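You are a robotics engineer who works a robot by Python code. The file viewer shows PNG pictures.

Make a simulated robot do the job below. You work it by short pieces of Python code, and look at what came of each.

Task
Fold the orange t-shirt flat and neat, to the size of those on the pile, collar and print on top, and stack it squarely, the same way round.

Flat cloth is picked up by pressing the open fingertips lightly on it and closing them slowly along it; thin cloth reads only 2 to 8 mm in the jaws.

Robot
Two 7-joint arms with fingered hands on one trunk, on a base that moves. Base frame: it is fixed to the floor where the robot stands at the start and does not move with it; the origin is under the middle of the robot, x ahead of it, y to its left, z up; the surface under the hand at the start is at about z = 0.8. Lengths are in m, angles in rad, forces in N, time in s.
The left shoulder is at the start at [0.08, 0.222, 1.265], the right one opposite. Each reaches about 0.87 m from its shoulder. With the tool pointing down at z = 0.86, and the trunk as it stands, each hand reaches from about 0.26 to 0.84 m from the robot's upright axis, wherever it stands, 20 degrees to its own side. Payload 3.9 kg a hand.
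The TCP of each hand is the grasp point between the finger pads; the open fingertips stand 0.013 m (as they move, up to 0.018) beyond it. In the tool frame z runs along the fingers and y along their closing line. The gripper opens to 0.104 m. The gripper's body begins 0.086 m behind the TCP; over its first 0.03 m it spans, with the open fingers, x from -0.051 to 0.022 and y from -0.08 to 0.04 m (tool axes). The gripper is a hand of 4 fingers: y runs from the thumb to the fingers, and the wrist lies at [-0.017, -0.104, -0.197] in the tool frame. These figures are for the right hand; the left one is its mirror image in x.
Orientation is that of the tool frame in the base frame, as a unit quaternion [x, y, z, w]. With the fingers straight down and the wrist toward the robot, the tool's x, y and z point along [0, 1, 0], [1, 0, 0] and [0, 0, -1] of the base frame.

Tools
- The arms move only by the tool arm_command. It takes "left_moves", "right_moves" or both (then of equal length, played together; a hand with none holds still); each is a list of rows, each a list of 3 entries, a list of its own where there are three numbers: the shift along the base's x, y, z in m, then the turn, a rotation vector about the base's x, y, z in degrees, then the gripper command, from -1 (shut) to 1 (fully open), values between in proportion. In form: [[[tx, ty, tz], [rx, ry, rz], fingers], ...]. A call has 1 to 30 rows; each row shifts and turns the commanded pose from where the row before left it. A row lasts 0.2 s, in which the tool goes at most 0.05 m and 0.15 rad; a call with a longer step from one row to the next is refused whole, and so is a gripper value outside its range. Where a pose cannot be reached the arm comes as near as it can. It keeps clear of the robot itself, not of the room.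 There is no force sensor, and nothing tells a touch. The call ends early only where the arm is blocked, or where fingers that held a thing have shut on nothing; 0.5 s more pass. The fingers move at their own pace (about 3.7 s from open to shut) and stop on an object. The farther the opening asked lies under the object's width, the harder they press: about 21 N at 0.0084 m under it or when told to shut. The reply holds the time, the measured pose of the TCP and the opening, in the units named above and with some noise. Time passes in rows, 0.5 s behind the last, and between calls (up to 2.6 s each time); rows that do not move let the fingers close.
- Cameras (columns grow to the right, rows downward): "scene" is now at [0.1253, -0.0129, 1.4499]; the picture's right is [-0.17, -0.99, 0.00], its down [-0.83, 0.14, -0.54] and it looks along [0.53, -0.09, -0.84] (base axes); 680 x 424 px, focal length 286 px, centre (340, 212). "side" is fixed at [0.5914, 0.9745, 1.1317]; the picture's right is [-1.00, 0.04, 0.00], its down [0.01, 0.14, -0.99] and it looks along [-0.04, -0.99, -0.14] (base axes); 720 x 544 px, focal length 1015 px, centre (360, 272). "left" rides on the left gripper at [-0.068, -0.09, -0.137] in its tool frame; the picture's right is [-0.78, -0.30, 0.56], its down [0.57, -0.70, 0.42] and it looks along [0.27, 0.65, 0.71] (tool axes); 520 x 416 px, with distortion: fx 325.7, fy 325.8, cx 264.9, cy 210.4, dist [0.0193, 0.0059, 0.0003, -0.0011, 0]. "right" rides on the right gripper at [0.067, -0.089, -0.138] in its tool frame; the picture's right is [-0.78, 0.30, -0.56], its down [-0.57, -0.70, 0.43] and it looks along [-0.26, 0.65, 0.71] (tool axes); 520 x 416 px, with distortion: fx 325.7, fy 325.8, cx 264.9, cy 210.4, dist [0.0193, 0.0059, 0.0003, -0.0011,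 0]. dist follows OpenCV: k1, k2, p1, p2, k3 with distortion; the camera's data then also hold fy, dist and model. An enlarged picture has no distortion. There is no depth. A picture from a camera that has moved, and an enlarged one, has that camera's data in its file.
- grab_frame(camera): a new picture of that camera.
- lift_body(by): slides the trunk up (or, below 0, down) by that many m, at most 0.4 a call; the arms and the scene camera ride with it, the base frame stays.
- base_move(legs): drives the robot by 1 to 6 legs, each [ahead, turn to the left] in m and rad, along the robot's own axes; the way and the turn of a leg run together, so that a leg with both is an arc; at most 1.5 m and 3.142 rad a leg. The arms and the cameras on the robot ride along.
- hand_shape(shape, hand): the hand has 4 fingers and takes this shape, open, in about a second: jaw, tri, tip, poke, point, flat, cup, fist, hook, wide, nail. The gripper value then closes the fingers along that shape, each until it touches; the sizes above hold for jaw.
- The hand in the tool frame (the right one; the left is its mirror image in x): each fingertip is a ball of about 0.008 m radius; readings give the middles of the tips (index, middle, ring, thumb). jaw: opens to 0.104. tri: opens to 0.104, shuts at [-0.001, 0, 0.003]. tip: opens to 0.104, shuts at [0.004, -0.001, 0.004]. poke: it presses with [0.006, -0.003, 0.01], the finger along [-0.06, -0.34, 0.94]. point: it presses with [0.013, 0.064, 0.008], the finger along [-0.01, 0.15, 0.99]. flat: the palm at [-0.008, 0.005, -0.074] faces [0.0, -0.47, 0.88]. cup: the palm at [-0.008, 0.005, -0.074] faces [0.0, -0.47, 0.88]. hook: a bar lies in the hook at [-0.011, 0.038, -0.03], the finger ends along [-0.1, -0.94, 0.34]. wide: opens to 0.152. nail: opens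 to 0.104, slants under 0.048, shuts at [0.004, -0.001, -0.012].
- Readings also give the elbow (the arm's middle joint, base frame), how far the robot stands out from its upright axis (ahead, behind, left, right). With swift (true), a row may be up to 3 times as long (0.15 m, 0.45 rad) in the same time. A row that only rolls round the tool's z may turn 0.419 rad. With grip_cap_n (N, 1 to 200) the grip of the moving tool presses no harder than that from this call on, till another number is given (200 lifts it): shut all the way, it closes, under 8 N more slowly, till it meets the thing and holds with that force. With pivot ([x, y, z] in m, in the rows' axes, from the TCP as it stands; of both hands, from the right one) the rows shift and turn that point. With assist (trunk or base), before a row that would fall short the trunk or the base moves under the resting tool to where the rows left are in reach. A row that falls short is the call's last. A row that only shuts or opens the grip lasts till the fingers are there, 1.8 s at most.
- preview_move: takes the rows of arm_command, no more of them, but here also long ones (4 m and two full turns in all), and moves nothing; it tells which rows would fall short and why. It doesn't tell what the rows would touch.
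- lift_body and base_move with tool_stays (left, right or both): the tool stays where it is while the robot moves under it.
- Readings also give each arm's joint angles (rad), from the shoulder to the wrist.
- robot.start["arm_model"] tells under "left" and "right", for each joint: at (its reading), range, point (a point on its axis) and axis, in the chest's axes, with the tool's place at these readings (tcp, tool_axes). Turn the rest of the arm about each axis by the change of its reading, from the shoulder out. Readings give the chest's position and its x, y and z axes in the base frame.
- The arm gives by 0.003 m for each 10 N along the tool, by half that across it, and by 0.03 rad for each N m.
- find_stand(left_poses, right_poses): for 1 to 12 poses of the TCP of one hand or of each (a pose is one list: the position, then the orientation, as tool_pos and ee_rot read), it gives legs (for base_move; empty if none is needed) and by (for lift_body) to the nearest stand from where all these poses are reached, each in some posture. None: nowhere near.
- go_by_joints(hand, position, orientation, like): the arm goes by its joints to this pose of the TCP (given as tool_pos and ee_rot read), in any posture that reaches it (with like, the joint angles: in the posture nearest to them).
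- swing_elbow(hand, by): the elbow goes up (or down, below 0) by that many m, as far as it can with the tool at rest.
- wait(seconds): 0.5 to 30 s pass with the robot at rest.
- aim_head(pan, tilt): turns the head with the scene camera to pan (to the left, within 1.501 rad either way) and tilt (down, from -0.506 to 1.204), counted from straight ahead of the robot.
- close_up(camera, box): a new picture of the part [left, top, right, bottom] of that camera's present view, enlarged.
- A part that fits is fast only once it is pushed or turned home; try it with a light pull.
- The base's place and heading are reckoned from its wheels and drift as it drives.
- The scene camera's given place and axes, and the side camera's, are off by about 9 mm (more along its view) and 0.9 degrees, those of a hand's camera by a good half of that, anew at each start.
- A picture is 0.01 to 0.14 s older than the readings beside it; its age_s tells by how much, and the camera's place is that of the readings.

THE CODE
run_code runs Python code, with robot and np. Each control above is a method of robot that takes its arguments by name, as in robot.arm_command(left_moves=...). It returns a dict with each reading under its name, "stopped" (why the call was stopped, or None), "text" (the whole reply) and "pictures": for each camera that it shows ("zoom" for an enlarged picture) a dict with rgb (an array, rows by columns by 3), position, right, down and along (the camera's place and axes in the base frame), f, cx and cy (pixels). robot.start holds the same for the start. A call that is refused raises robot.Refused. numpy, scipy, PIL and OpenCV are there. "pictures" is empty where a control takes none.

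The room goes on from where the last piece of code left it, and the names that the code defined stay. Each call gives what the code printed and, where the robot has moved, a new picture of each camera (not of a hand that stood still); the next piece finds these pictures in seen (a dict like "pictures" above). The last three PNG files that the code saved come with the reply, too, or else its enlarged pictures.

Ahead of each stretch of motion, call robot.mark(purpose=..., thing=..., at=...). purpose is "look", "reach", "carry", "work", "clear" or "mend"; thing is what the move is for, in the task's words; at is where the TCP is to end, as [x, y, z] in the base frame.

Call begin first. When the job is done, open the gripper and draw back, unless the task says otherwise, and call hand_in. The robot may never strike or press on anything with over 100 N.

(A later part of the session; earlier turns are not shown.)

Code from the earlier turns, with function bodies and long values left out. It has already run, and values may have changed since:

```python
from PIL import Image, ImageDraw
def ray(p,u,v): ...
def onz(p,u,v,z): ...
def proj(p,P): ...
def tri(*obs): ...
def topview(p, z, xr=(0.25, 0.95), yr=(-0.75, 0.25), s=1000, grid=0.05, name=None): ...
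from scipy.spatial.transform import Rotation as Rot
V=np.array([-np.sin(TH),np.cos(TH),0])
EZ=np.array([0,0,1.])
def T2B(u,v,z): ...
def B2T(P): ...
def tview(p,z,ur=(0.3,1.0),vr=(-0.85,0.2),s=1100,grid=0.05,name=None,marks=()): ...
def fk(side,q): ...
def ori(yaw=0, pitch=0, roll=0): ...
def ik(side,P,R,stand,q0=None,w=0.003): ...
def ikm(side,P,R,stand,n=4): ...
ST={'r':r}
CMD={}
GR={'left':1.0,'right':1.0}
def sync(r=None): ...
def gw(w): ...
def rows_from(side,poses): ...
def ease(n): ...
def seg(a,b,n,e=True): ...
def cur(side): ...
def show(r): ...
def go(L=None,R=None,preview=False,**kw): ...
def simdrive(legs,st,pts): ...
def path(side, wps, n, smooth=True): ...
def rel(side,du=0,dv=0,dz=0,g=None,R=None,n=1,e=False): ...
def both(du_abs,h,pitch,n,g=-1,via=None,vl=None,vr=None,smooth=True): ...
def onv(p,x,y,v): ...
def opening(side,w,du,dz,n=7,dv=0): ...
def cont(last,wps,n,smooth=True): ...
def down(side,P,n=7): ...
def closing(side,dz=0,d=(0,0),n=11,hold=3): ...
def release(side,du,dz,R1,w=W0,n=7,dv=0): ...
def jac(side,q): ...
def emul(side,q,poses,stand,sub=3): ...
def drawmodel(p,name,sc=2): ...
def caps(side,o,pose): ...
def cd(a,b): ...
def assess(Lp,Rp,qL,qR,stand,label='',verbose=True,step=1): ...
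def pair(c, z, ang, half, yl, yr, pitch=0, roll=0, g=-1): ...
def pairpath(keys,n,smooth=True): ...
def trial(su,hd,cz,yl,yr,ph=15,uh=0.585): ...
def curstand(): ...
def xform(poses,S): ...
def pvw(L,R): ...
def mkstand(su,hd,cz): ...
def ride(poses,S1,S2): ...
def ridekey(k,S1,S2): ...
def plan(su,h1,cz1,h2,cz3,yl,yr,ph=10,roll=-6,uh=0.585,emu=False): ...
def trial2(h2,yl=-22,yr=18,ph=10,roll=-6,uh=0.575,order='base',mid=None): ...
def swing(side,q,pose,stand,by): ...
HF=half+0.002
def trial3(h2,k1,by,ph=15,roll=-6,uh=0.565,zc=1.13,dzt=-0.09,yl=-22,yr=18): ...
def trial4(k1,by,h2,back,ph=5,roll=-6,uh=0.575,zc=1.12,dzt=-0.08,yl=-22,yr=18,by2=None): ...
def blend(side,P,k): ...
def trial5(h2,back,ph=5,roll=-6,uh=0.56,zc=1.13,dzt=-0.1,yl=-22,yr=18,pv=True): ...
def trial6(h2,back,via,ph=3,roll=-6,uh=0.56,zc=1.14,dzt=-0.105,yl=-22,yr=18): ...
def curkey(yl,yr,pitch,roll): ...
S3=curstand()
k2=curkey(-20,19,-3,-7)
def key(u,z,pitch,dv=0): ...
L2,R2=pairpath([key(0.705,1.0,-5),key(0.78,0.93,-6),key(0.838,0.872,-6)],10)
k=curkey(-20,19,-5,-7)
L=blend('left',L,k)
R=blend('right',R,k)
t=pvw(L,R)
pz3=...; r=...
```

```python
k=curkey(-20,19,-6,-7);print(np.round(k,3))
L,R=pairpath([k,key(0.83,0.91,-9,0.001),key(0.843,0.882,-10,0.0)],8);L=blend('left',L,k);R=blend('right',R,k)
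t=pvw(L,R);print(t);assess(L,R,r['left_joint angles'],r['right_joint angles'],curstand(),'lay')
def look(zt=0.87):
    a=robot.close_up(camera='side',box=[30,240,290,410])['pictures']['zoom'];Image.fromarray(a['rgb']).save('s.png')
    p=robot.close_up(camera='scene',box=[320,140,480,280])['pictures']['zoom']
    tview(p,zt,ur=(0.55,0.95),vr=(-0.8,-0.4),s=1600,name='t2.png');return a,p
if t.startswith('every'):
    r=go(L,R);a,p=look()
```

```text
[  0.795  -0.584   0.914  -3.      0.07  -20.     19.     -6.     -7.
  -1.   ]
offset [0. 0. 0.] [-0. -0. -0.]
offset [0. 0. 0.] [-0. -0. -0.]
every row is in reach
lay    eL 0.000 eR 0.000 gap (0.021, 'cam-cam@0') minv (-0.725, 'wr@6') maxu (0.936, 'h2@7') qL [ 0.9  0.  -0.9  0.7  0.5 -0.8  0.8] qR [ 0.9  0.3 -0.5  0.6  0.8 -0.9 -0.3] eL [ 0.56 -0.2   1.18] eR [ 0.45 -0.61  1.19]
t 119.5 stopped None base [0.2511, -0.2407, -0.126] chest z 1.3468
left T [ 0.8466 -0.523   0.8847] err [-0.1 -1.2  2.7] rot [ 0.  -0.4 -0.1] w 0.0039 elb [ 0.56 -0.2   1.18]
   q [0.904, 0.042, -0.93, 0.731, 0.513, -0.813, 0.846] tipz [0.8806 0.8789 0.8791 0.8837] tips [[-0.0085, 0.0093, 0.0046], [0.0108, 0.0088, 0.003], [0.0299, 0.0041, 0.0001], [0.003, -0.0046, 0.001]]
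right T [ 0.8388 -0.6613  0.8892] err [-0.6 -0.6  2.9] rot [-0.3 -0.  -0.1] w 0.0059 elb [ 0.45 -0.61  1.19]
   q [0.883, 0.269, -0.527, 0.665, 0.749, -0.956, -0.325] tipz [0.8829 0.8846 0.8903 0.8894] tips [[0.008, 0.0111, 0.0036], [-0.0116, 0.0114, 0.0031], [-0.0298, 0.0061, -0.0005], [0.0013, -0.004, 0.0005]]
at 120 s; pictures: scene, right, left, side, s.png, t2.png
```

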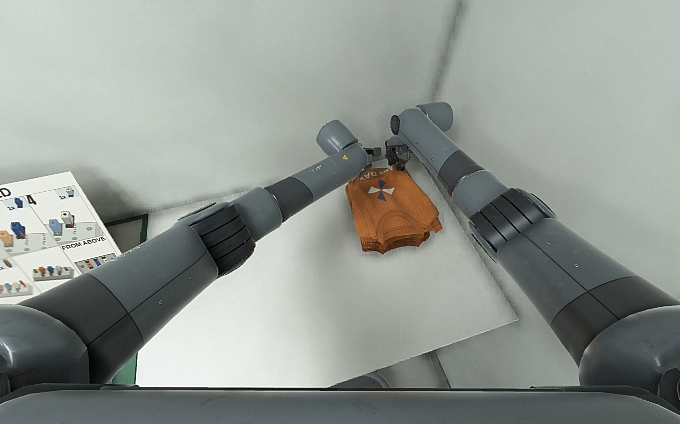

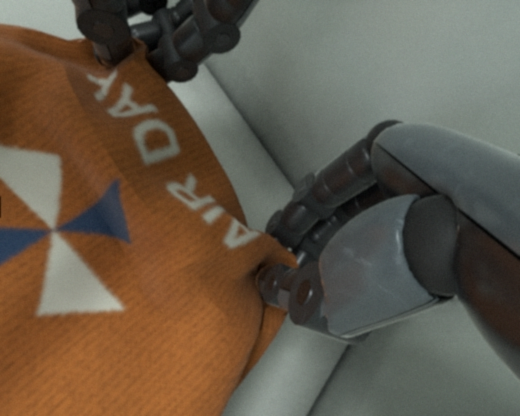

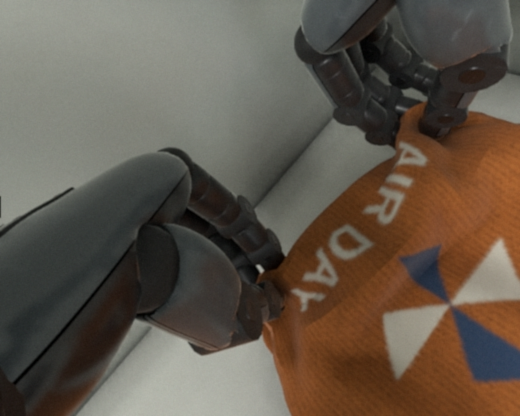

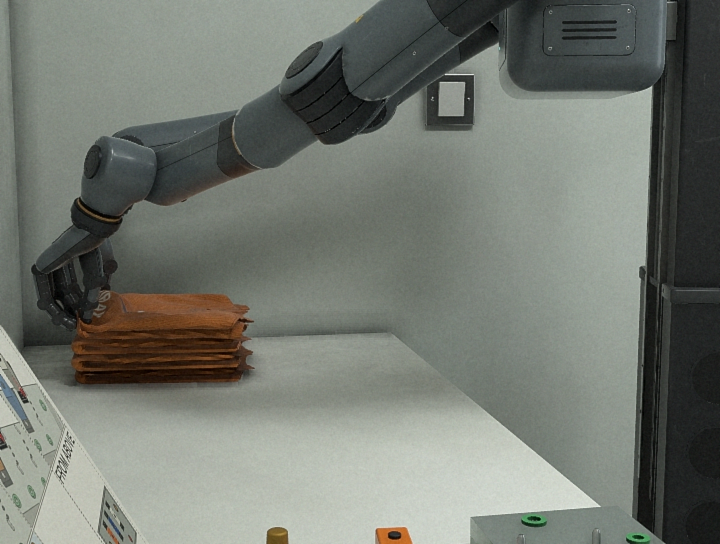

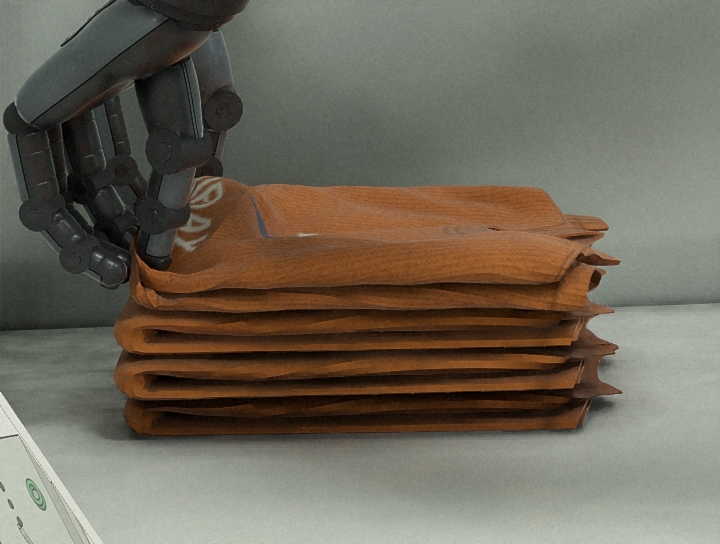

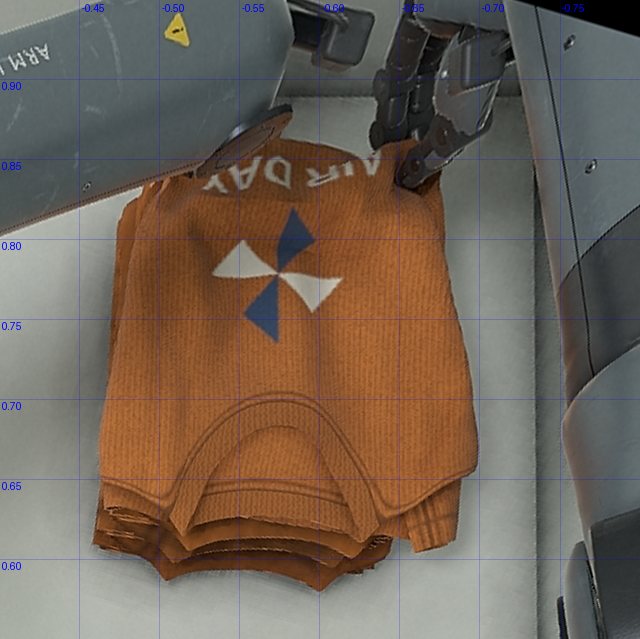

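```python
def relz(side,w,n=6):
    a=cur(side);f=Rot.from_matrix(a[1]).apply([0,1,0]);f[2]=0;f/=np.linalg.norm(f)
    w0=ST['r'][side+'_width'];out=[]
    for i in range(n):
        t=(i+1)/n;out.append((a[0]+f*(w-w0)/2*t*0.85-EZ*0.002*t,a[1],gw(w0+0.002+(w-w0-0.002)*t)))
    return out
Lo=relz('left',0.036);Ro=relz('right',0.036);g1=gw(0.036)
for X,dv in((Lo,0.01),(Ro,0.0)):
    p,Rm,_=X[-1]
    R1=Rot.from_rotvec(-V*np.radians(10)).as_matrix()@Rm
    X+=cont(X[-1],[(p+T2B(0.02,0,0.008),Rm,g1),(p+T2B(0.02,dv,0.07),Rm,g1),(p+T2B(-0.01,dv,0.085),R1,g1)],8)
t=pvw(Lo,Ro);print(t);assess(Lo,Ro,r['left_joint angles'],r['right_joint angles'],curstand(),'rel')
```

```text
every row is in reach
rel    eL 0.000 eR 0.001 gap (0.012, 'cam-cam@5') minv (-0.725, 'wr@0') maxu (0.958, 'h2@8') qL [ 0.8  0.2 -0.9  1.2  0.3 -1.   1. ] qR [ 0.7  0.4 -0.4  1.2  0.6 -1.1 -0.2] eL [ 0.57 -0.15  1.16] eR [ 0.4  -0.65  1.16]
at 120 s; pictures: scene, side
```

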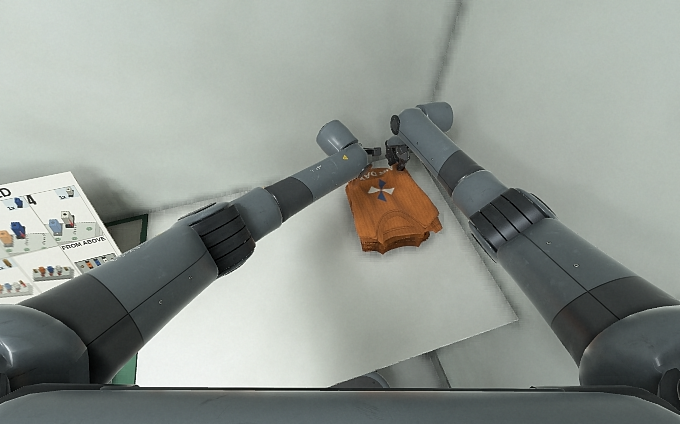

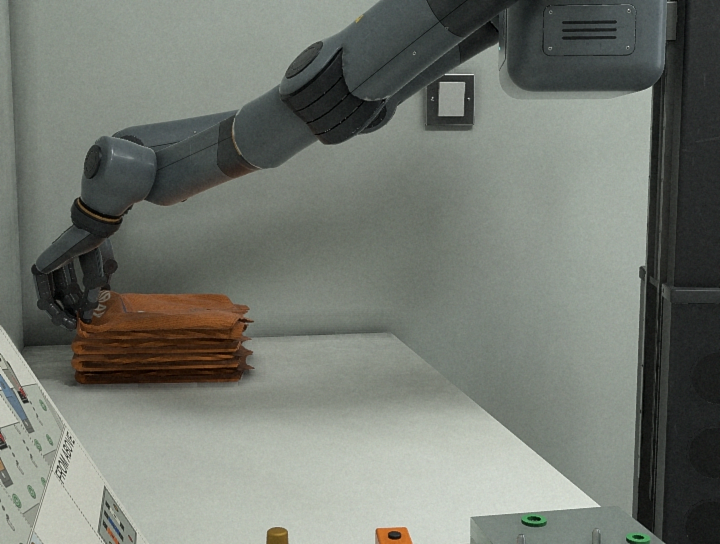

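```python
Lo=relz('left',0.036);Ro=relz('right',0.036)
for X,end,R1 in((Lo,T2B(0.76,-0.40,0.99),ori(-15,0,0)),(Ro,T2B(0.76,-0.665,0.99),ori(8,0,-7))):
    p,Rm,_=X[-1]
    X+=cont(X[-1],[(p+T2B(0.02,0,0.012),Rm,g1),(p+T2B(0.0,0,0.09),Rm,g1),(end,R1,g1)],12)
t=pvw(Lo,Ro);print(t);assess(Lo,Ro,r['left_joint angles'],r['right_joint angles'],curstand(),'rel')
if t.startswith('every'):
    robot.mark(purpose='clear',thing='folded orange t-shirt on the pile',at=[float(x) for x in Ro[-1][0]])
    r=go(Lo,Ro);a,p=look();Image.fromarray(robot.close_up(camera='scene',box=[335,155,455,265])['pictures']['zoom']['rgb']).save('z.png')
```

```text
every row is in reach
rel    eL 0.000 eR 0.000 gap (0.002, 'cam-cam@9') minv (-0.725, 'wr@0') maxu (0.953, 'h2@8') qL [ 0.5  0.5 -0.9  1.8  0.1 -1.4  1.1] qR [ 0.4  0.5 -0.4  1.7  0.5 -1.2  0. ] eL [ 0.53 -0.04  1.13] eR [ 0.31 -0.66  1.12]
t 124.3 stopped None base [0.2511, -0.2407, -0.126] chest z 1.3469
left T [ 0.7601 -0.3995  0.9927] err [0.1 0.5 2.7] rot [ 0.2 -0.  -0.3] w 0.0347 elb [ 0.54 -0.03  1.14]
   q [0.557, 0.517, -0.946, 1.841, 0.166, -1.419, 1.157] tipz [0.9883 0.9895 0.9929 0.9905] tips [[-0.0082, 0.026, 0.0044], [0.0109, 0.0259, 0.0032], [0.0313, 0.0262, -0.0001], [0.0006, -0.0267, 0.0022]]
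right T [ 0.7595 -0.665   0.9921] err [-0.5  0.   2.1] rot [-0.1  0.  -0. ] w 0.0356 elb [ 0.31 -0.67  1.12]
   q [0.389, 0.517, -0.386, 1.676, 0.476, -1.175, 0.058] tipz [0.9864 0.9889 0.9966 0.9896] tips [[0.0089, 0.0259, 0.0046], [-0.0111, 0.0262, 0.0046], [-0.0315, 0.0259, -0.0006], [0.0006, -0.0251, 0.0025]]
at 124 s; pictures: scene, right, left, side, s.png, t2.png, z.png
```

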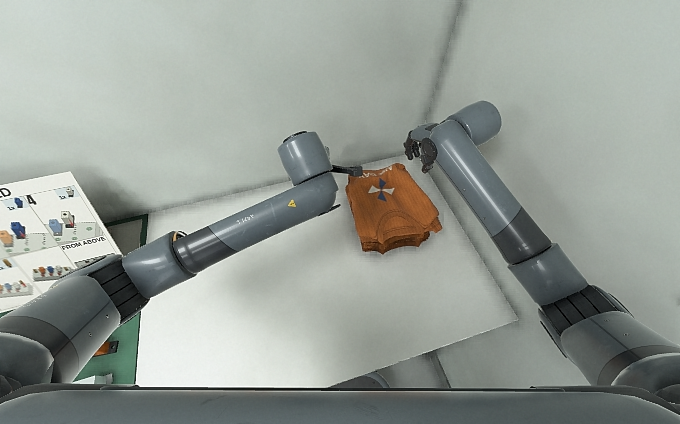

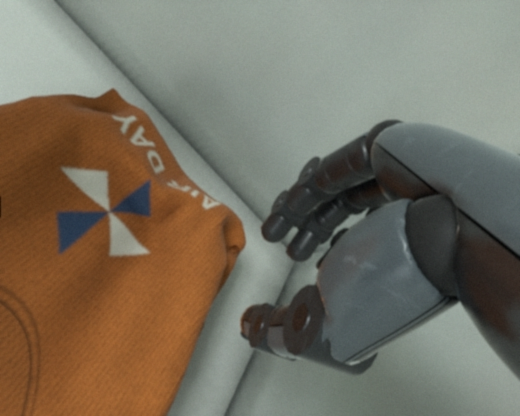

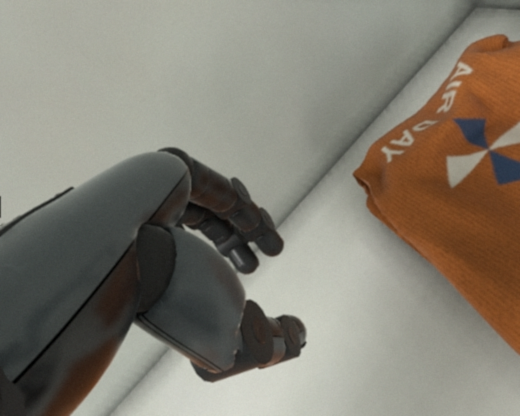

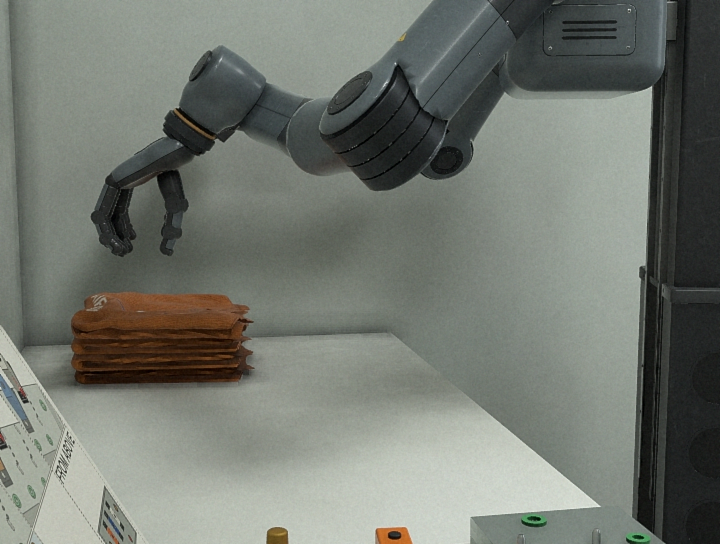

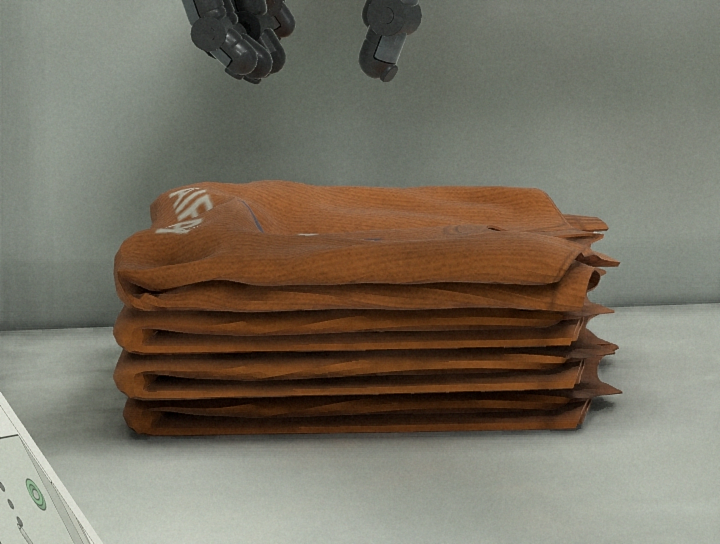

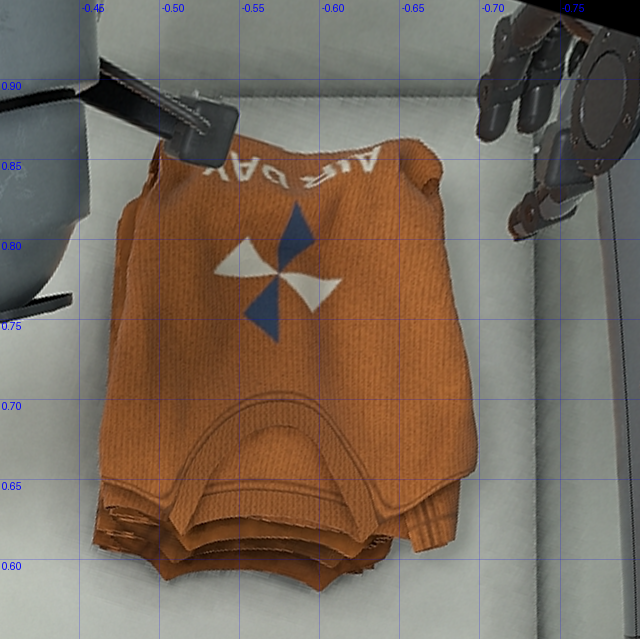

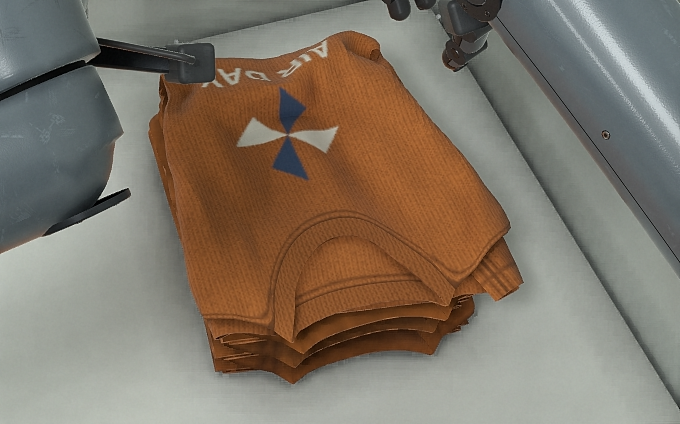

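```python
zz=robot.close_up(camera='scene',box=[335,155,455,265])['pictures']['zoom']
ss=a
def T3(*o):
    X,e=tri(*o);return B2T(X).round(3).tolist(),e
print('logo',T3((zz,287,136),(seen['right'],108,211),(seen['left'],487,151)))
print('R shoulder',T3((zz,510,228),(ss,563,215)))
print('R flap end',T3((zz,500,300),(ss,607,229)),T3((zz,523,285),(ss,601,218)))
print('L shoulder',T3((zz,203,318),(ss,571,277)))
print('L collar tip',T3((zz,293,341),(ss,620,264)),'R collar tip',T3((zz,449,306),(ss,604,235)))
print('pile L tip',T3((zz,295,368),(ss,614,311)),'bottom L tip',T3((zz,293,384),(ss,623,392)))
print('ridge R',onv(ss,450,186,-0.66),onv(ss,270,181,-0.65),'ridge L',onv(ss,450,232,-0.51),'left seam',onv(ss,450,284,-0.475),'pile top L',onv(ss,450,311,-0.487))
b=robot.close_up(camera='side',box=[190,280,270,350])
c=robot.close_up(camera='scene',box=[400,205,455,255])
d=robot.close_up(camera='right',box=[0,60,280,416])
```

```text
logo ([0.785, -0.579, 0.858], [0.0004, 0.0067, 0.0069])
R shoulder ([0.639, -0.691, 0.867], [0.0156, 0.0156])
R flap end ([0.607, -0.669, 0.855], [0.0033, 0.0033]) ([0.61, -0.687, 0.859], [0.0049, 0.0049])
L shoulder ([0.644, -0.462, 0.871], [0.0045, 0.0045])
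L collar tip ([0.614, -0.516, 0.865], [0.0033, 0.0033]) R collar tip ([0.611, -0.631, 0.859], [0.003, 0.003])
pile L tip ([0.612, -0.519, 0.838], [0.0024, 0.0024]) bottom L tip ([0.612, -0.524, 0.797], [0.0023, 0.0023])
ridge R [ 0.6891 -0.66    0.882 ] [ 0.7839 -0.65    0.8895] ridge L [ 0.6949 -0.51    0.8838] left seam [ 0.6967 -0.475   0.8648] pile top L [ 0.6966 -0.487   0.8491]
at 124 s; pictures: 214_zoom.png, 215_zoom.png, 216_zoom.png
```

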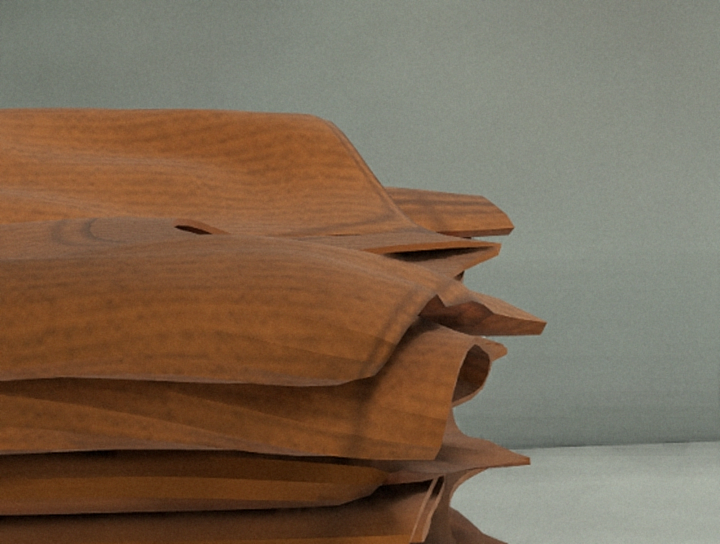

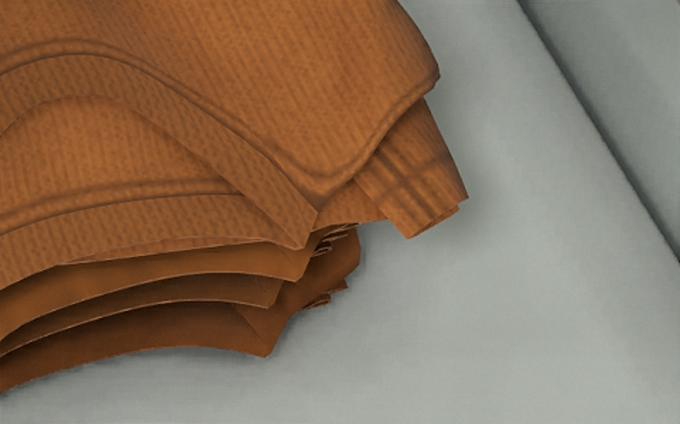

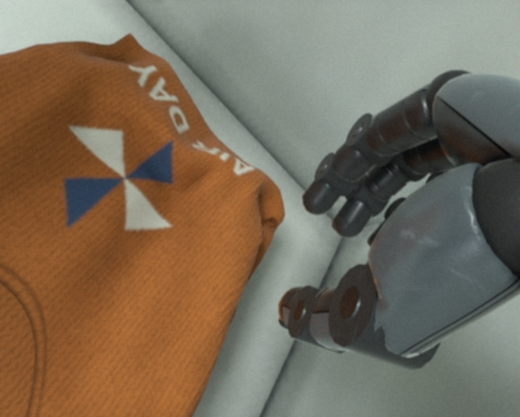

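```python
sync()
OL=ori(-91,10,0);OR_=ori(-11,0,-12);gR=gw(0.07)
print('R z-axis',B2T(OR_[:,2]).round(2))
tipsR=np.array([[0.011,0.043,0.004],[-0.011,0.043,0.004],[-0.033,0.043,0.0],[0,-0.043,0.003]])
tipsL=np.array([[-0.012,0.059,0.003],[0.011,0.06,0.004],[0.035,0.06,-0.001],[0,-0.06,0.001]])
print('R tips',(B2T(T2B(0.707,-0.714,0.869)+tipsR@OR_.T)).round(3));print('L tips',(B2T(T2B(0.672,-0.384,0.853)+tipsL@OL.T)).round(3))
L=path('left',[(T2B(0.68,-0.375,0.97),OL,1),(T2B(0.672,-0.382,0.895),OL,1)],14)
R=path('right',[(T2B(0.715,-0.712,0.98),OR_,gR),(T2B(0.707,-0.714,0.915),OR_,gR)],14)
L2=cont(L[-1],[(T2B(0.672,-0.384,0.853),OL,1)],3);R2=cont(R[-1],[(T2B(0.707,-0.714,0.869),OR_,gR)],3)
L3=cont(L2[-1],[(T2B(0.672,-0.429,0.853),OL,1)],5);R3=cont(R2[-1],[(T2B(0.707,-0.683,0.869),OR_,gR)],5)
print(pvw(L+L2+L3,R+R2+R3));assess(L+L2+L3,R+R2+R3,r['left_joint angles'],r['right_joint angles'],curstand(),'tuck')
```

```text
R z-axis [-0.04 -0.2  -0.98]
R tips [[ 0.751 -0.712  0.863]
 [ 0.747 -0.734  0.867]
 [ 0.743 -0.754  0.876]
 [ 0.665 -0.706  0.866]]
L tips [[ 0.659 -0.442  0.86 ]
 [ 0.682 -0.444  0.859]
 [ 0.706 -0.444  0.864]
 [ 0.673 -0.325  0.842]]
every row is in reach
tuck   eL 0.000 eR 0.000 gap (0.078, 'h2-cam@21') minv (-0.757, 'f@12') maxu (0.831, 'h2@0') qL [ 0.8  0.7 -1.5  1.7  1.2 -0.3 -0.3] qR [ 0.2  0.4 -0.5  1.5 -0.  -1.   0.4] eL [ 0.59 -0.    1.2 ] eR [ 0.26 -0.63  1.08]
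at 124 s; pictures: scene, side
```

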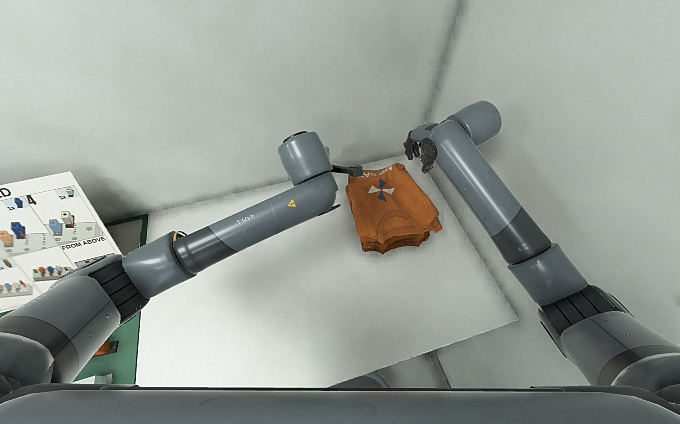

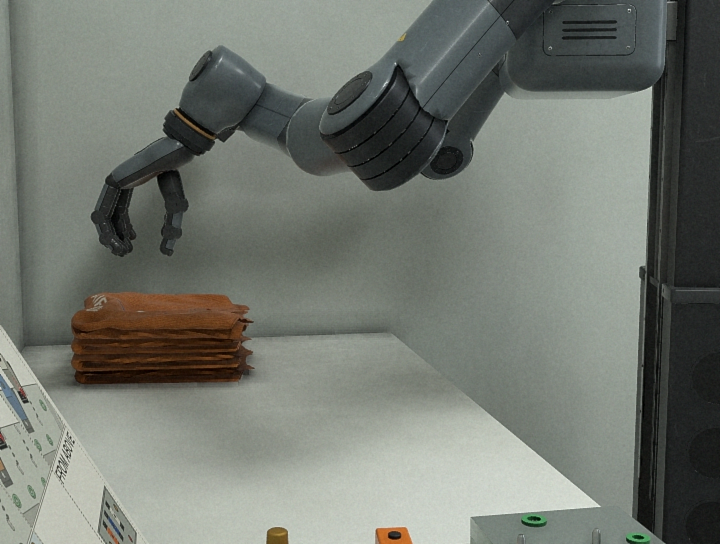

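```python
robot.mark(purpose='reach',thing='side folds of the orange t-shirt on the pile',at=[float(x) for x in T2B(0.707,-0.714,0.869)])
r=go(L,R);a,p=look()
```

```text
t 127.6 stopped None base [0.2511, -0.2407, -0.126] chest z 1.3472
left T [ 0.6717 -0.3816  0.8948] err [-0.3  0.4 -0.2] rot [-0.2  0.1  0.2] w 0.0997 elb [0.58 0.05 1.24]
   q [0.81, 0.96, -1.45, 1.88, 1.213, -0.319, -0.26] tipz [0.9024 0.9013 0.903  0.883 ] tips [[-0.0114, 0.0589, 0.0029], [0.0105, 0.0588, 0.004], [0.0348, 0.0597, 0.0024], [0.0, -0.0601, 0.0011]]
right T [ 0.707  -0.7138  0.9149] err [ 0.   0.2 -0.1] rot [0.  0.2 0.1] w 0.0686 elb [ 0.26 -0.65  1.1 ]
   q [0.201, 0.463, -0.391, 1.623, 0.093, -1.08, 0.354] tipz [0.9088 0.913  0.9219 0.9119] tips [[0.011, 0.0421, 0.0038], [-0.0112, 0.0419, 0.0042], [-0.0326, 0.0429, -0.0003], [-0.0001, -0.0441, 0.0032]]
at 128 s; pictures: scene, right, left, side, s.png, t2.png
```

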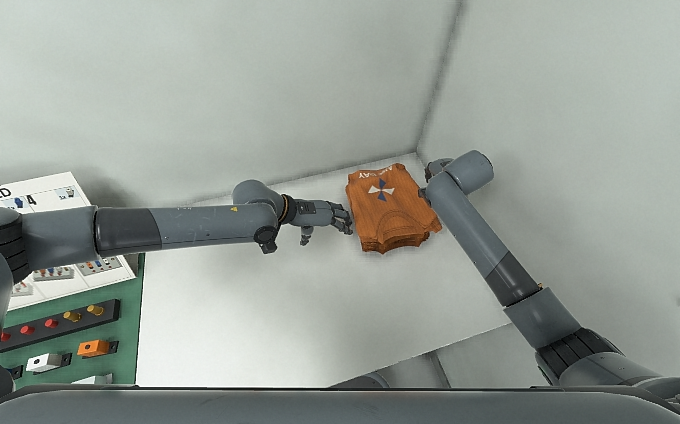

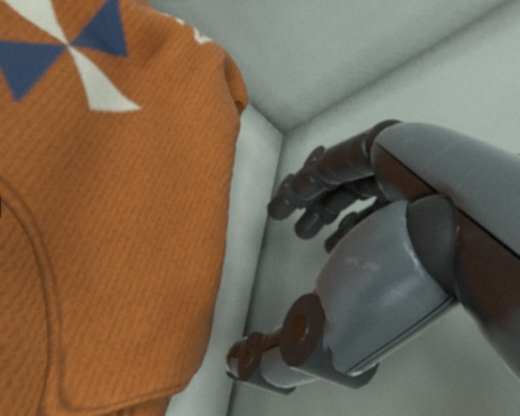

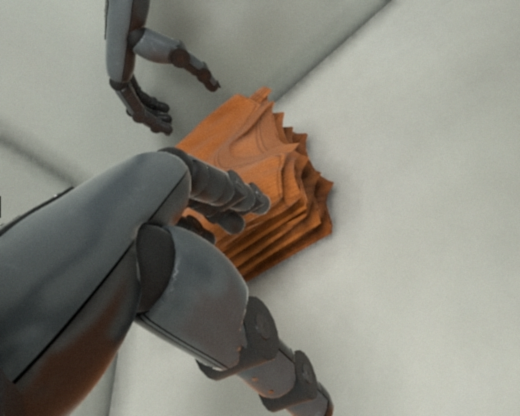

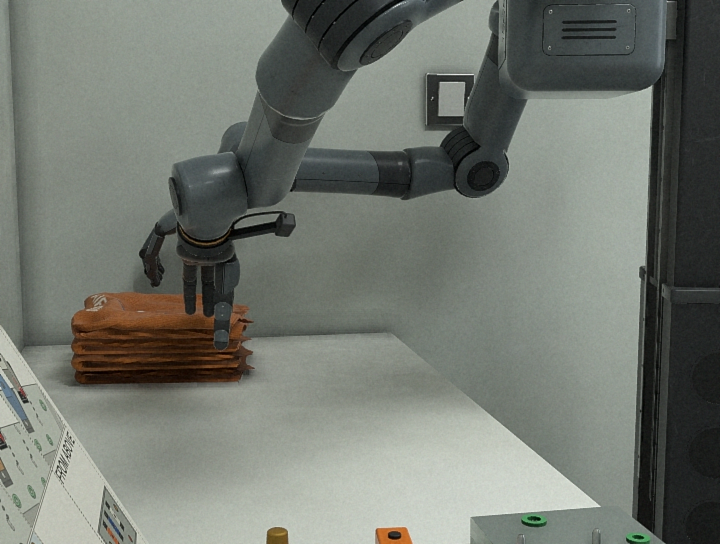

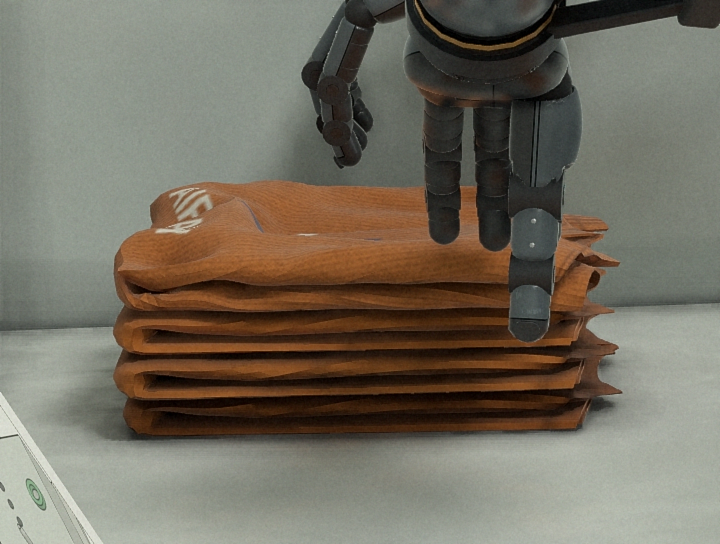

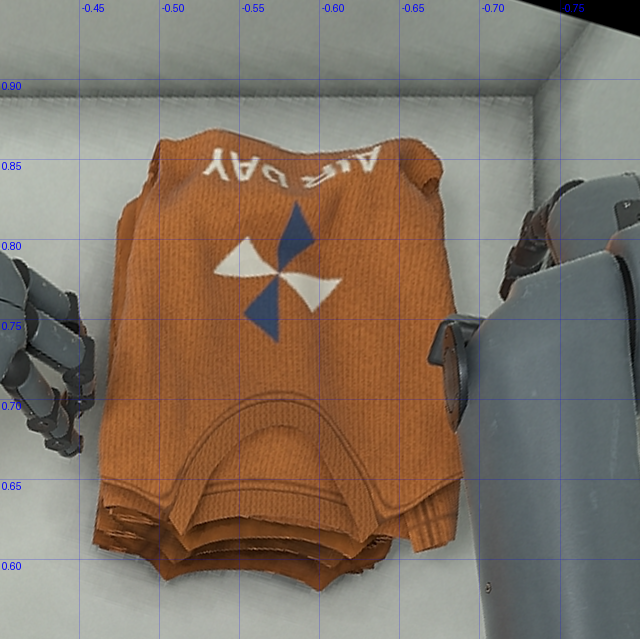

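```python
rc=seen['right']
for px in[(188,385),(210,310),(224,230),(238,130)]:print(px,[B2T(onz(rc,*px,z)).round(3).tolist() for z in(0.872,0.88)])
for px in[(284,133),(262,250),(231,410)]:print('table edge',B2T(onz(rc,*px,0.799)).round(3))
P=np.array(r['right_tool_pos']);Rm=Rot.from_quat(r['right_ee_rot']).as_matrix()
print(proj(rc,P+np.array(r['right_fingertips'])@Rm.T).round(0))
```

```text
(188, 385) [[0.652, -0.71, 0.872], [0.651, -0.704, 0.88]]
(210, 310) [[0.691, -0.71, 0.872], [0.689, -0.705, 0.88]]
(224, 230) [[0.743, -0.705, 0.872], [0.738, -0.7, 0.88]]
(238, 130) [[0.83, -0.692, 0.872], [0.82, -0.687, 0.88]]
table edge [ 0.974 -0.799  0.799]
table edge [ 0.795 -0.802  0.799]
table edge [ 0.65  -0.803  0.799]
[[273. 211.]
 [299. 231.]
 [329. 246.]
 [239. 359.]]
at 128 s; pictures: none, as the robot has not moved
```

```python
L2=cont(cur('left'),[(T2B(0.672,-0.382,0.875),OL,1),(T2B(0.672,-0.384,0.853),OL,1)],5)
R2=cont(cur('right'),[(T2B(0.707,-0.725,0.91),OR_,gR),(T2B(0.707,-0.722,0.870),OR_,gR)],5)
L3=cont(L2[-1],[(T2B(0.672,-0.428,0.853),OL,1)],8);R3=cont(R2[-1],[(T2B(0.707,-0.688,0.869),OR_,gR)],8)
t=pvw(L2+L3,R2+R3);print(t)
if t.startswith('every'):
    robot.mark(purpose='work',thing='tuck in the side folds of the orange t-shirt',at=[float(x) for x in R3[-1][0]])
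    r=go(L2+L3,R2+R3);a,p=look()
```

```text
every row is in reach
t 130.7 stopped None base [0.2511, -0.2407, -0.126] chest z 1.3475
left T [ 0.6697 -0.4254  0.8545] err [-2.3  2.6  1.5] rot [-0.5  0.2  0.2] w 0.0955 elb [ 0.58 -0.    1.2 ]
   q [0.791, 0.757, -1.457, 1.676, 1.178, -0.307, -0.267] tipz [0.8624 0.8599 0.8628 0.8425] tips [[-0.0114, 0.0589, 0.0029], [0.0116, 0.0554, 0.0047], [0.0348, 0.0597, 0.0024], [0.0, -0.0601, 0.0011]]
right T [ 0.7064 -0.689   0.8732] err [-0.6 -1.   4.2] rot [-0.4 -0.3 -0.3] w 0.07 elb [ 0.26 -0.63  1.08]
   q [0.18, 0.389, -0.438, 1.522, -0.023, -0.986, 0.419] tipz [0.8671 0.8718 0.8807 0.8704] tips [[0.0109, 0.0449, 0.0042], [-0.0112, 0.0419, 0.0042], [-0.0326, 0.0429, -0.0003], [0.0003, -0.0438, 0.0025]]
at 131 s; pictures: scene, right, left, side, s.png, t2.png
```

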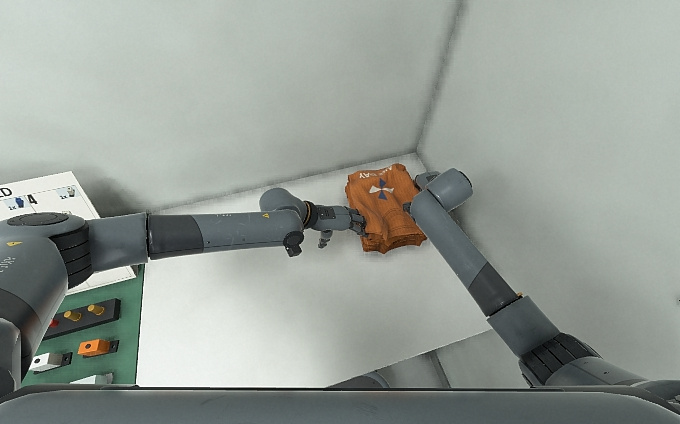

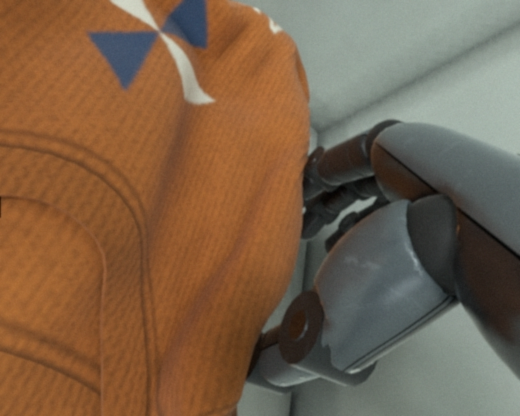

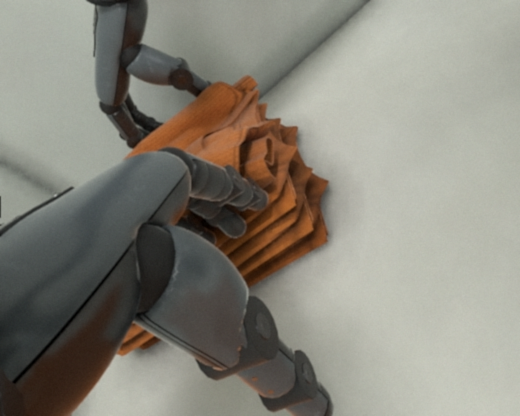

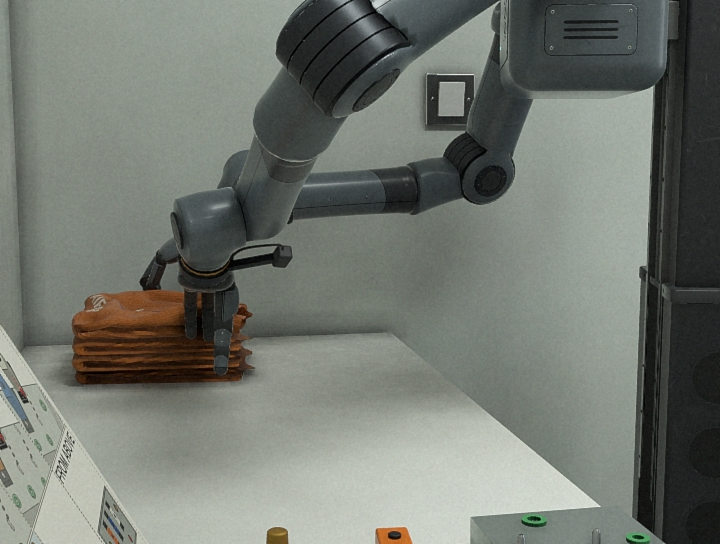

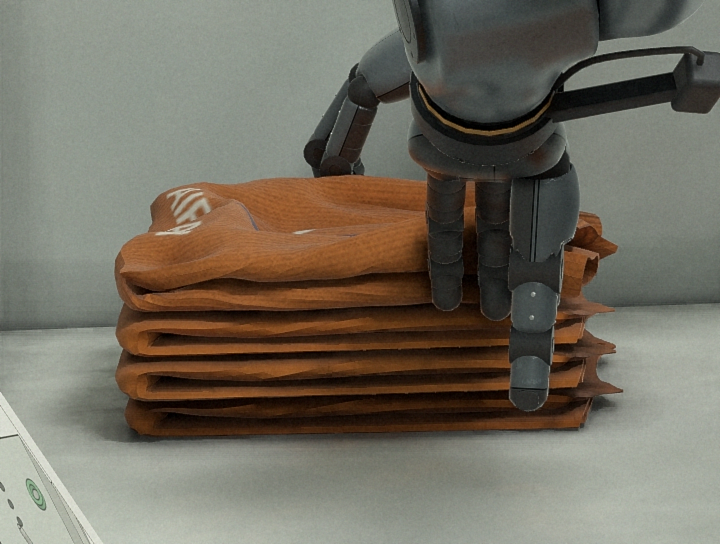

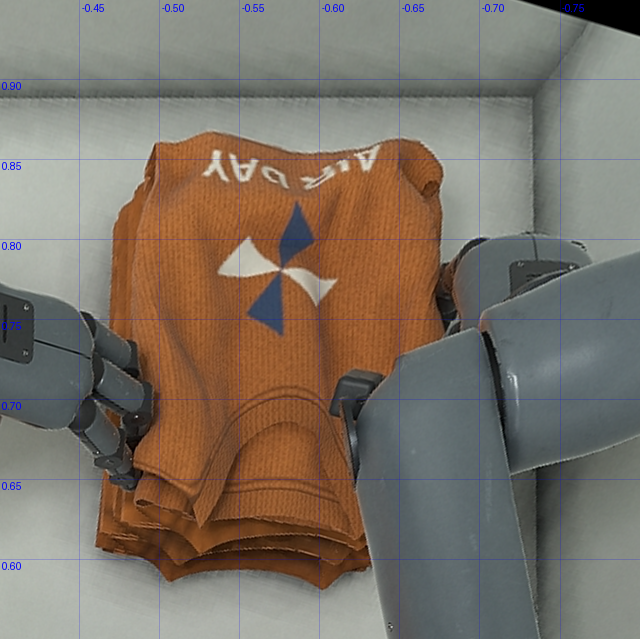

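```python
L=cont(cur('left'),[(T2B(0.671,-0.418,0.856),OL,1)],2,False);R=cont(cur('right'),[(T2B(0.707,-0.692,0.875),OR_,gR)],2,False)
L+=cont(L[-1],[(T2B(0.671,-0.385,0.857),OL,1)],4,False);R+=cont(R[-1],[(T2B(0.707,-0.721,0.876),OR_,gR)],4,False)
L+=cont(L[-1],[(T2B(0.67,-0.365,0.89),OL,1),(T2B(0.66,-0.33,0.95),ori(-80,5,0),1)],8);R+=cont(R[-1],[(T2B(0.707,-0.725,0.93),OR_,gR),(T2B(0.70,-0.705,1.0),ori(-5,0,-4),gR)],8)
t=pvw(L,R);print(t);assess(L,R,r['left_joint angles'],r['right_joint angles'],curstand(),'out')
if t.startswith('every'):
    robot.mark(purpose='clear',thing='folded orange t-shirt on the pile',at=[float(x) for x in R[-1][0]])
    r=go(L,R);a,p=look();zz=robot.close_up(camera='scene',box=[335,155,455,265])['pictures']['zoom'];Image.fromarray(zz['rgb']).save('z.png')
```

```text
every row is in reach
out    eL 0.000 eR 0.000 gap (0.089, 'h2-cam@0') minv (-0.765, 'f@6') maxu (0.782, 'h2@7') qL [ 0.6  1.2 -1.2  2.2  0.8 -0.5  0.2] qR [ 0.2  0.6 -0.3  1.9  0.4 -1.2  0.2] eL [0.54 0.1  1.25] eR [ 0.26 -0.68  1.11]
t 136.4 stopped None base [0.2511, -0.2407, -0.126] chest z 1.3469
left T [ 0.6599 -0.3301  0.9489] err [-0.1 -0.1 -1.1] rot [0.1 0.2 0.4] w 0.0966 elb [0.54 0.1  1.25]
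   q [0.613, 1.161, -1.243, 2.166, 0.822, -0.531, 0.182] tipz [0.951  0.9495 0.9515 0.9427] tips [[-0.0114, 0.0589, 0.0029], [0.0115, 0.0602, 0.0045], [0.0348, 0.0597, 0.0024], [0.0, -0.0601, 0.0011]]
right T [ 0.699  -0.705   0.9996] err [-1.  -0.  -0.4] rot [-0.   0.2  0.1] w 0.0711 elb [ 0.26 -0.68  1.11]
   q [0.213, 0.571, -0.271, 1.861, 0.419, -1.25, 0.234] tipz [0.9944 0.9961 1.0021 0.997 ] tips [[0.0114, 0.0425, 0.0043], [-0.0112, 0.0419, 0.0042], [-0.0326, 0.0429, -0.0003], [0.0001, -0.0432, 0.0027]]
at 137 s; pictures: scene, right, left, side, s.png, t2.png, z.png
```

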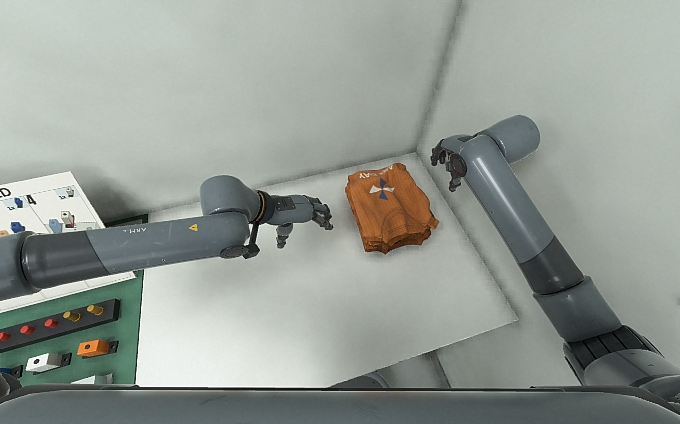

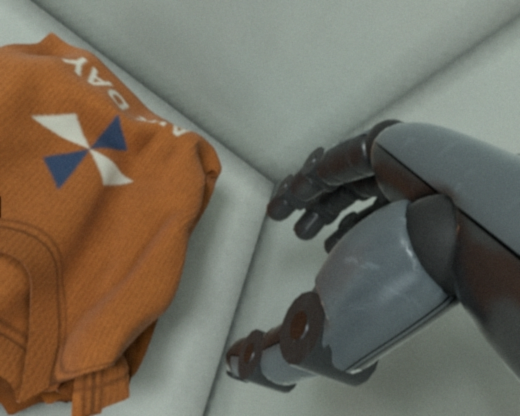

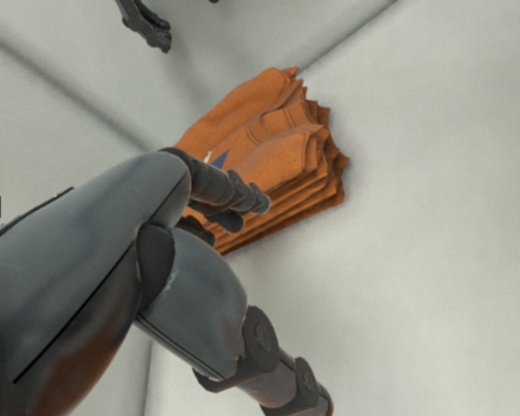

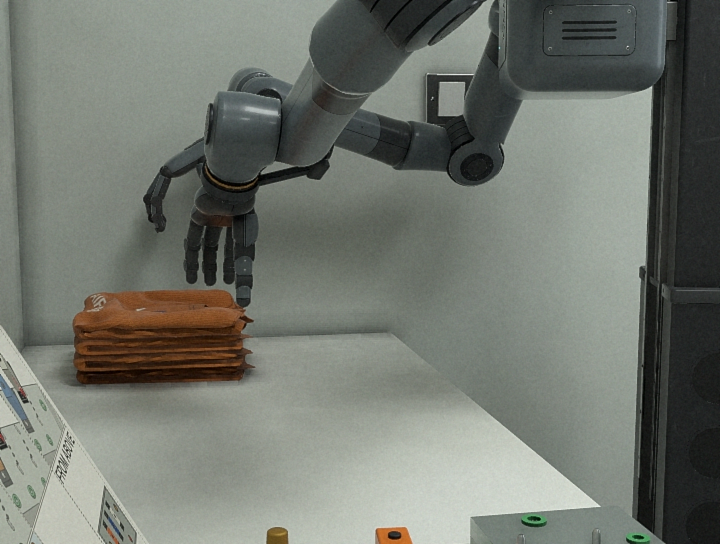

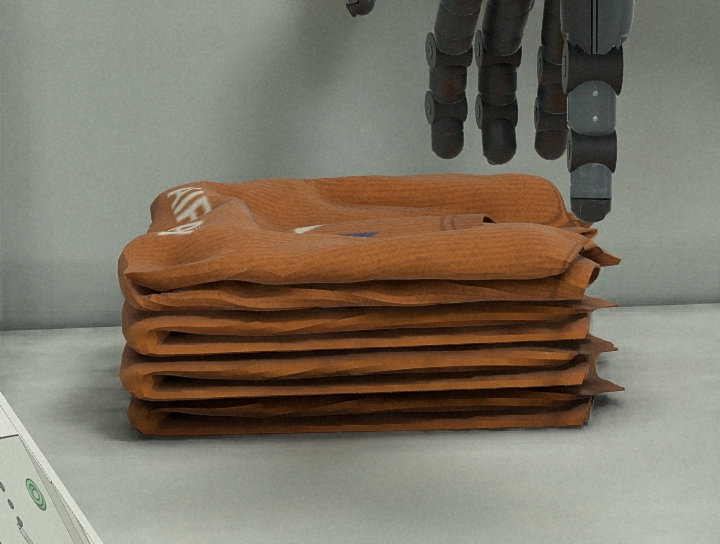

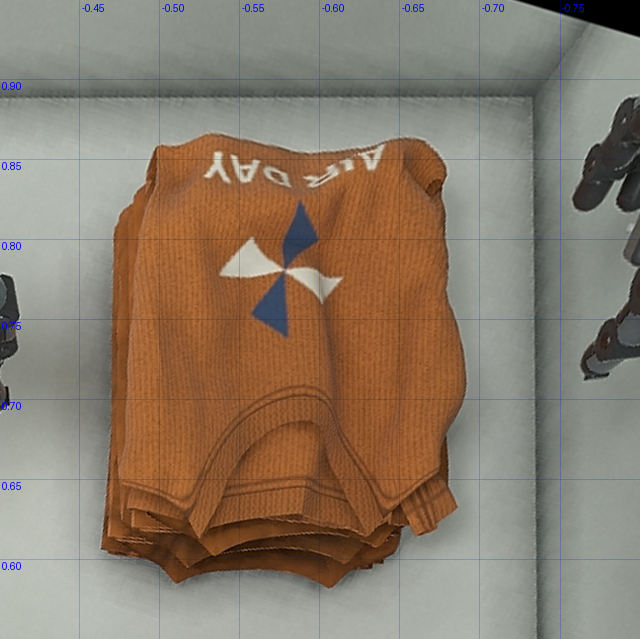

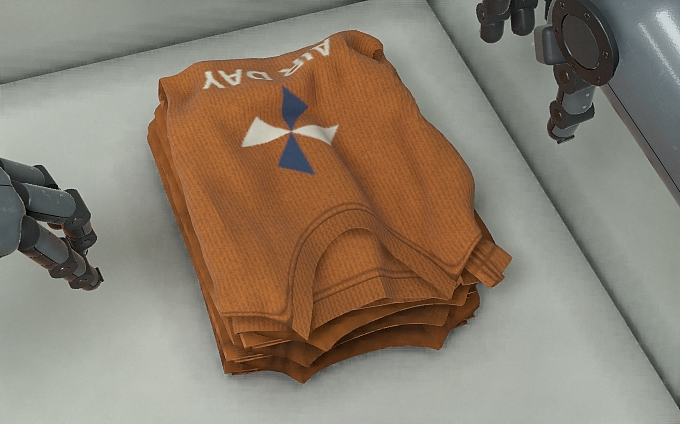

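```python
print('ridge R',onv(a,450,175,-0.655),'ridge L',onv(a,500,225,-0.515),'far fold',onv(a,240,198,-0.6),onv(a,150,235,-0.52))
robot.mark(purpose='reach',thing='top of the folded orange t-shirt, to pat it flat',at=[float(x) for x in T2B(0.74,-0.65,0.87)])
r=robot.hand_shape(shape='flat',hand='left');r=robot.hand_shape(shape='flat',hand='right');ST['r']=r
GR['left']=GR['right']=1.0
show(r)
nrm=np.array([0,-0.47,0.88]);nrm/=np.linalg.norm(nrm);al=np.array([0,nrm[2],-nrm[1]]);palm=np.array([-0.008,0.005,-0.074])
for s in('left','right'):
    t=np.array(r[s+'_fingertips'])-palm*[(-1 if s=='left' else 1),1,1]
    print(s,'x,along,below',np.c_[t[:,0],t@al,t@nrm].round(4).tolist())
b=robot.close_up(camera='side',box=[80,100,380,390])
```

```text
ridge R [ 0.6891 -0.655   0.8889] ridge L [ 0.6703 -0.515   0.8855] far fold [ 0.7978 -0.6     0.8891] [ 0.8377 -0.52    0.8857]
t 138.9 stopped None base [0.2511, -0.2407, -0.126] chest z 1.3469
left T [ 0.6598 -0.33    0.949 ] err [-0.2  0.  -1. ] rot [-0.   0.1  0.4] w 0.0 elb [0.54 0.1  1.25]
   q [0.613, 1.159, -1.244, 2.166, 0.822, -0.529, 0.182] tipz [0.9755 0.9777 0.9816 1.0012] tips [[-0.0156, 0.0904, -0.0187], [0.0113, 0.1058, -0.0196], [0.0393, 0.0976, -0.0242], [-0.0406, 0.056, -0.0475]]
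right T [ 0.6991 -0.7045  0.9998] err [-0.9  0.5 -0.2] rot [-0.   0.2  0.1] w 0.096 elb [ 0.26 -0.68  1.11]
   q [0.213, 0.569, -0.271, 1.859, 0.417, -1.25, 0.234] tipz [1.0204 1.0137 1.021  1.0403] tips [[0.0164, 0.0926, -0.0221], [-0.0108, 0.1003, -0.0135], [-0.0382, 0.0914, -0.0188], [0.0482, 0.0508, -0.0442]]
left x,along,below [[-0.0236, 0.1014, 0.0085], [0.0033, 0.1145, 0.0005], [0.0313, 0.1051, 0.0003], [-0.0486, 0.0575, -0.0007]]
right x,along,below [[0.0244, 0.1017, 0.0045], [-0.0028, 0.1126, 0.0085], [-0.0302, 0.1022, 0.008], [0.0562, 0.0544, 0.0047]]
at 139 s; pictures: scene, right, left, side, 236_zoom.png
```

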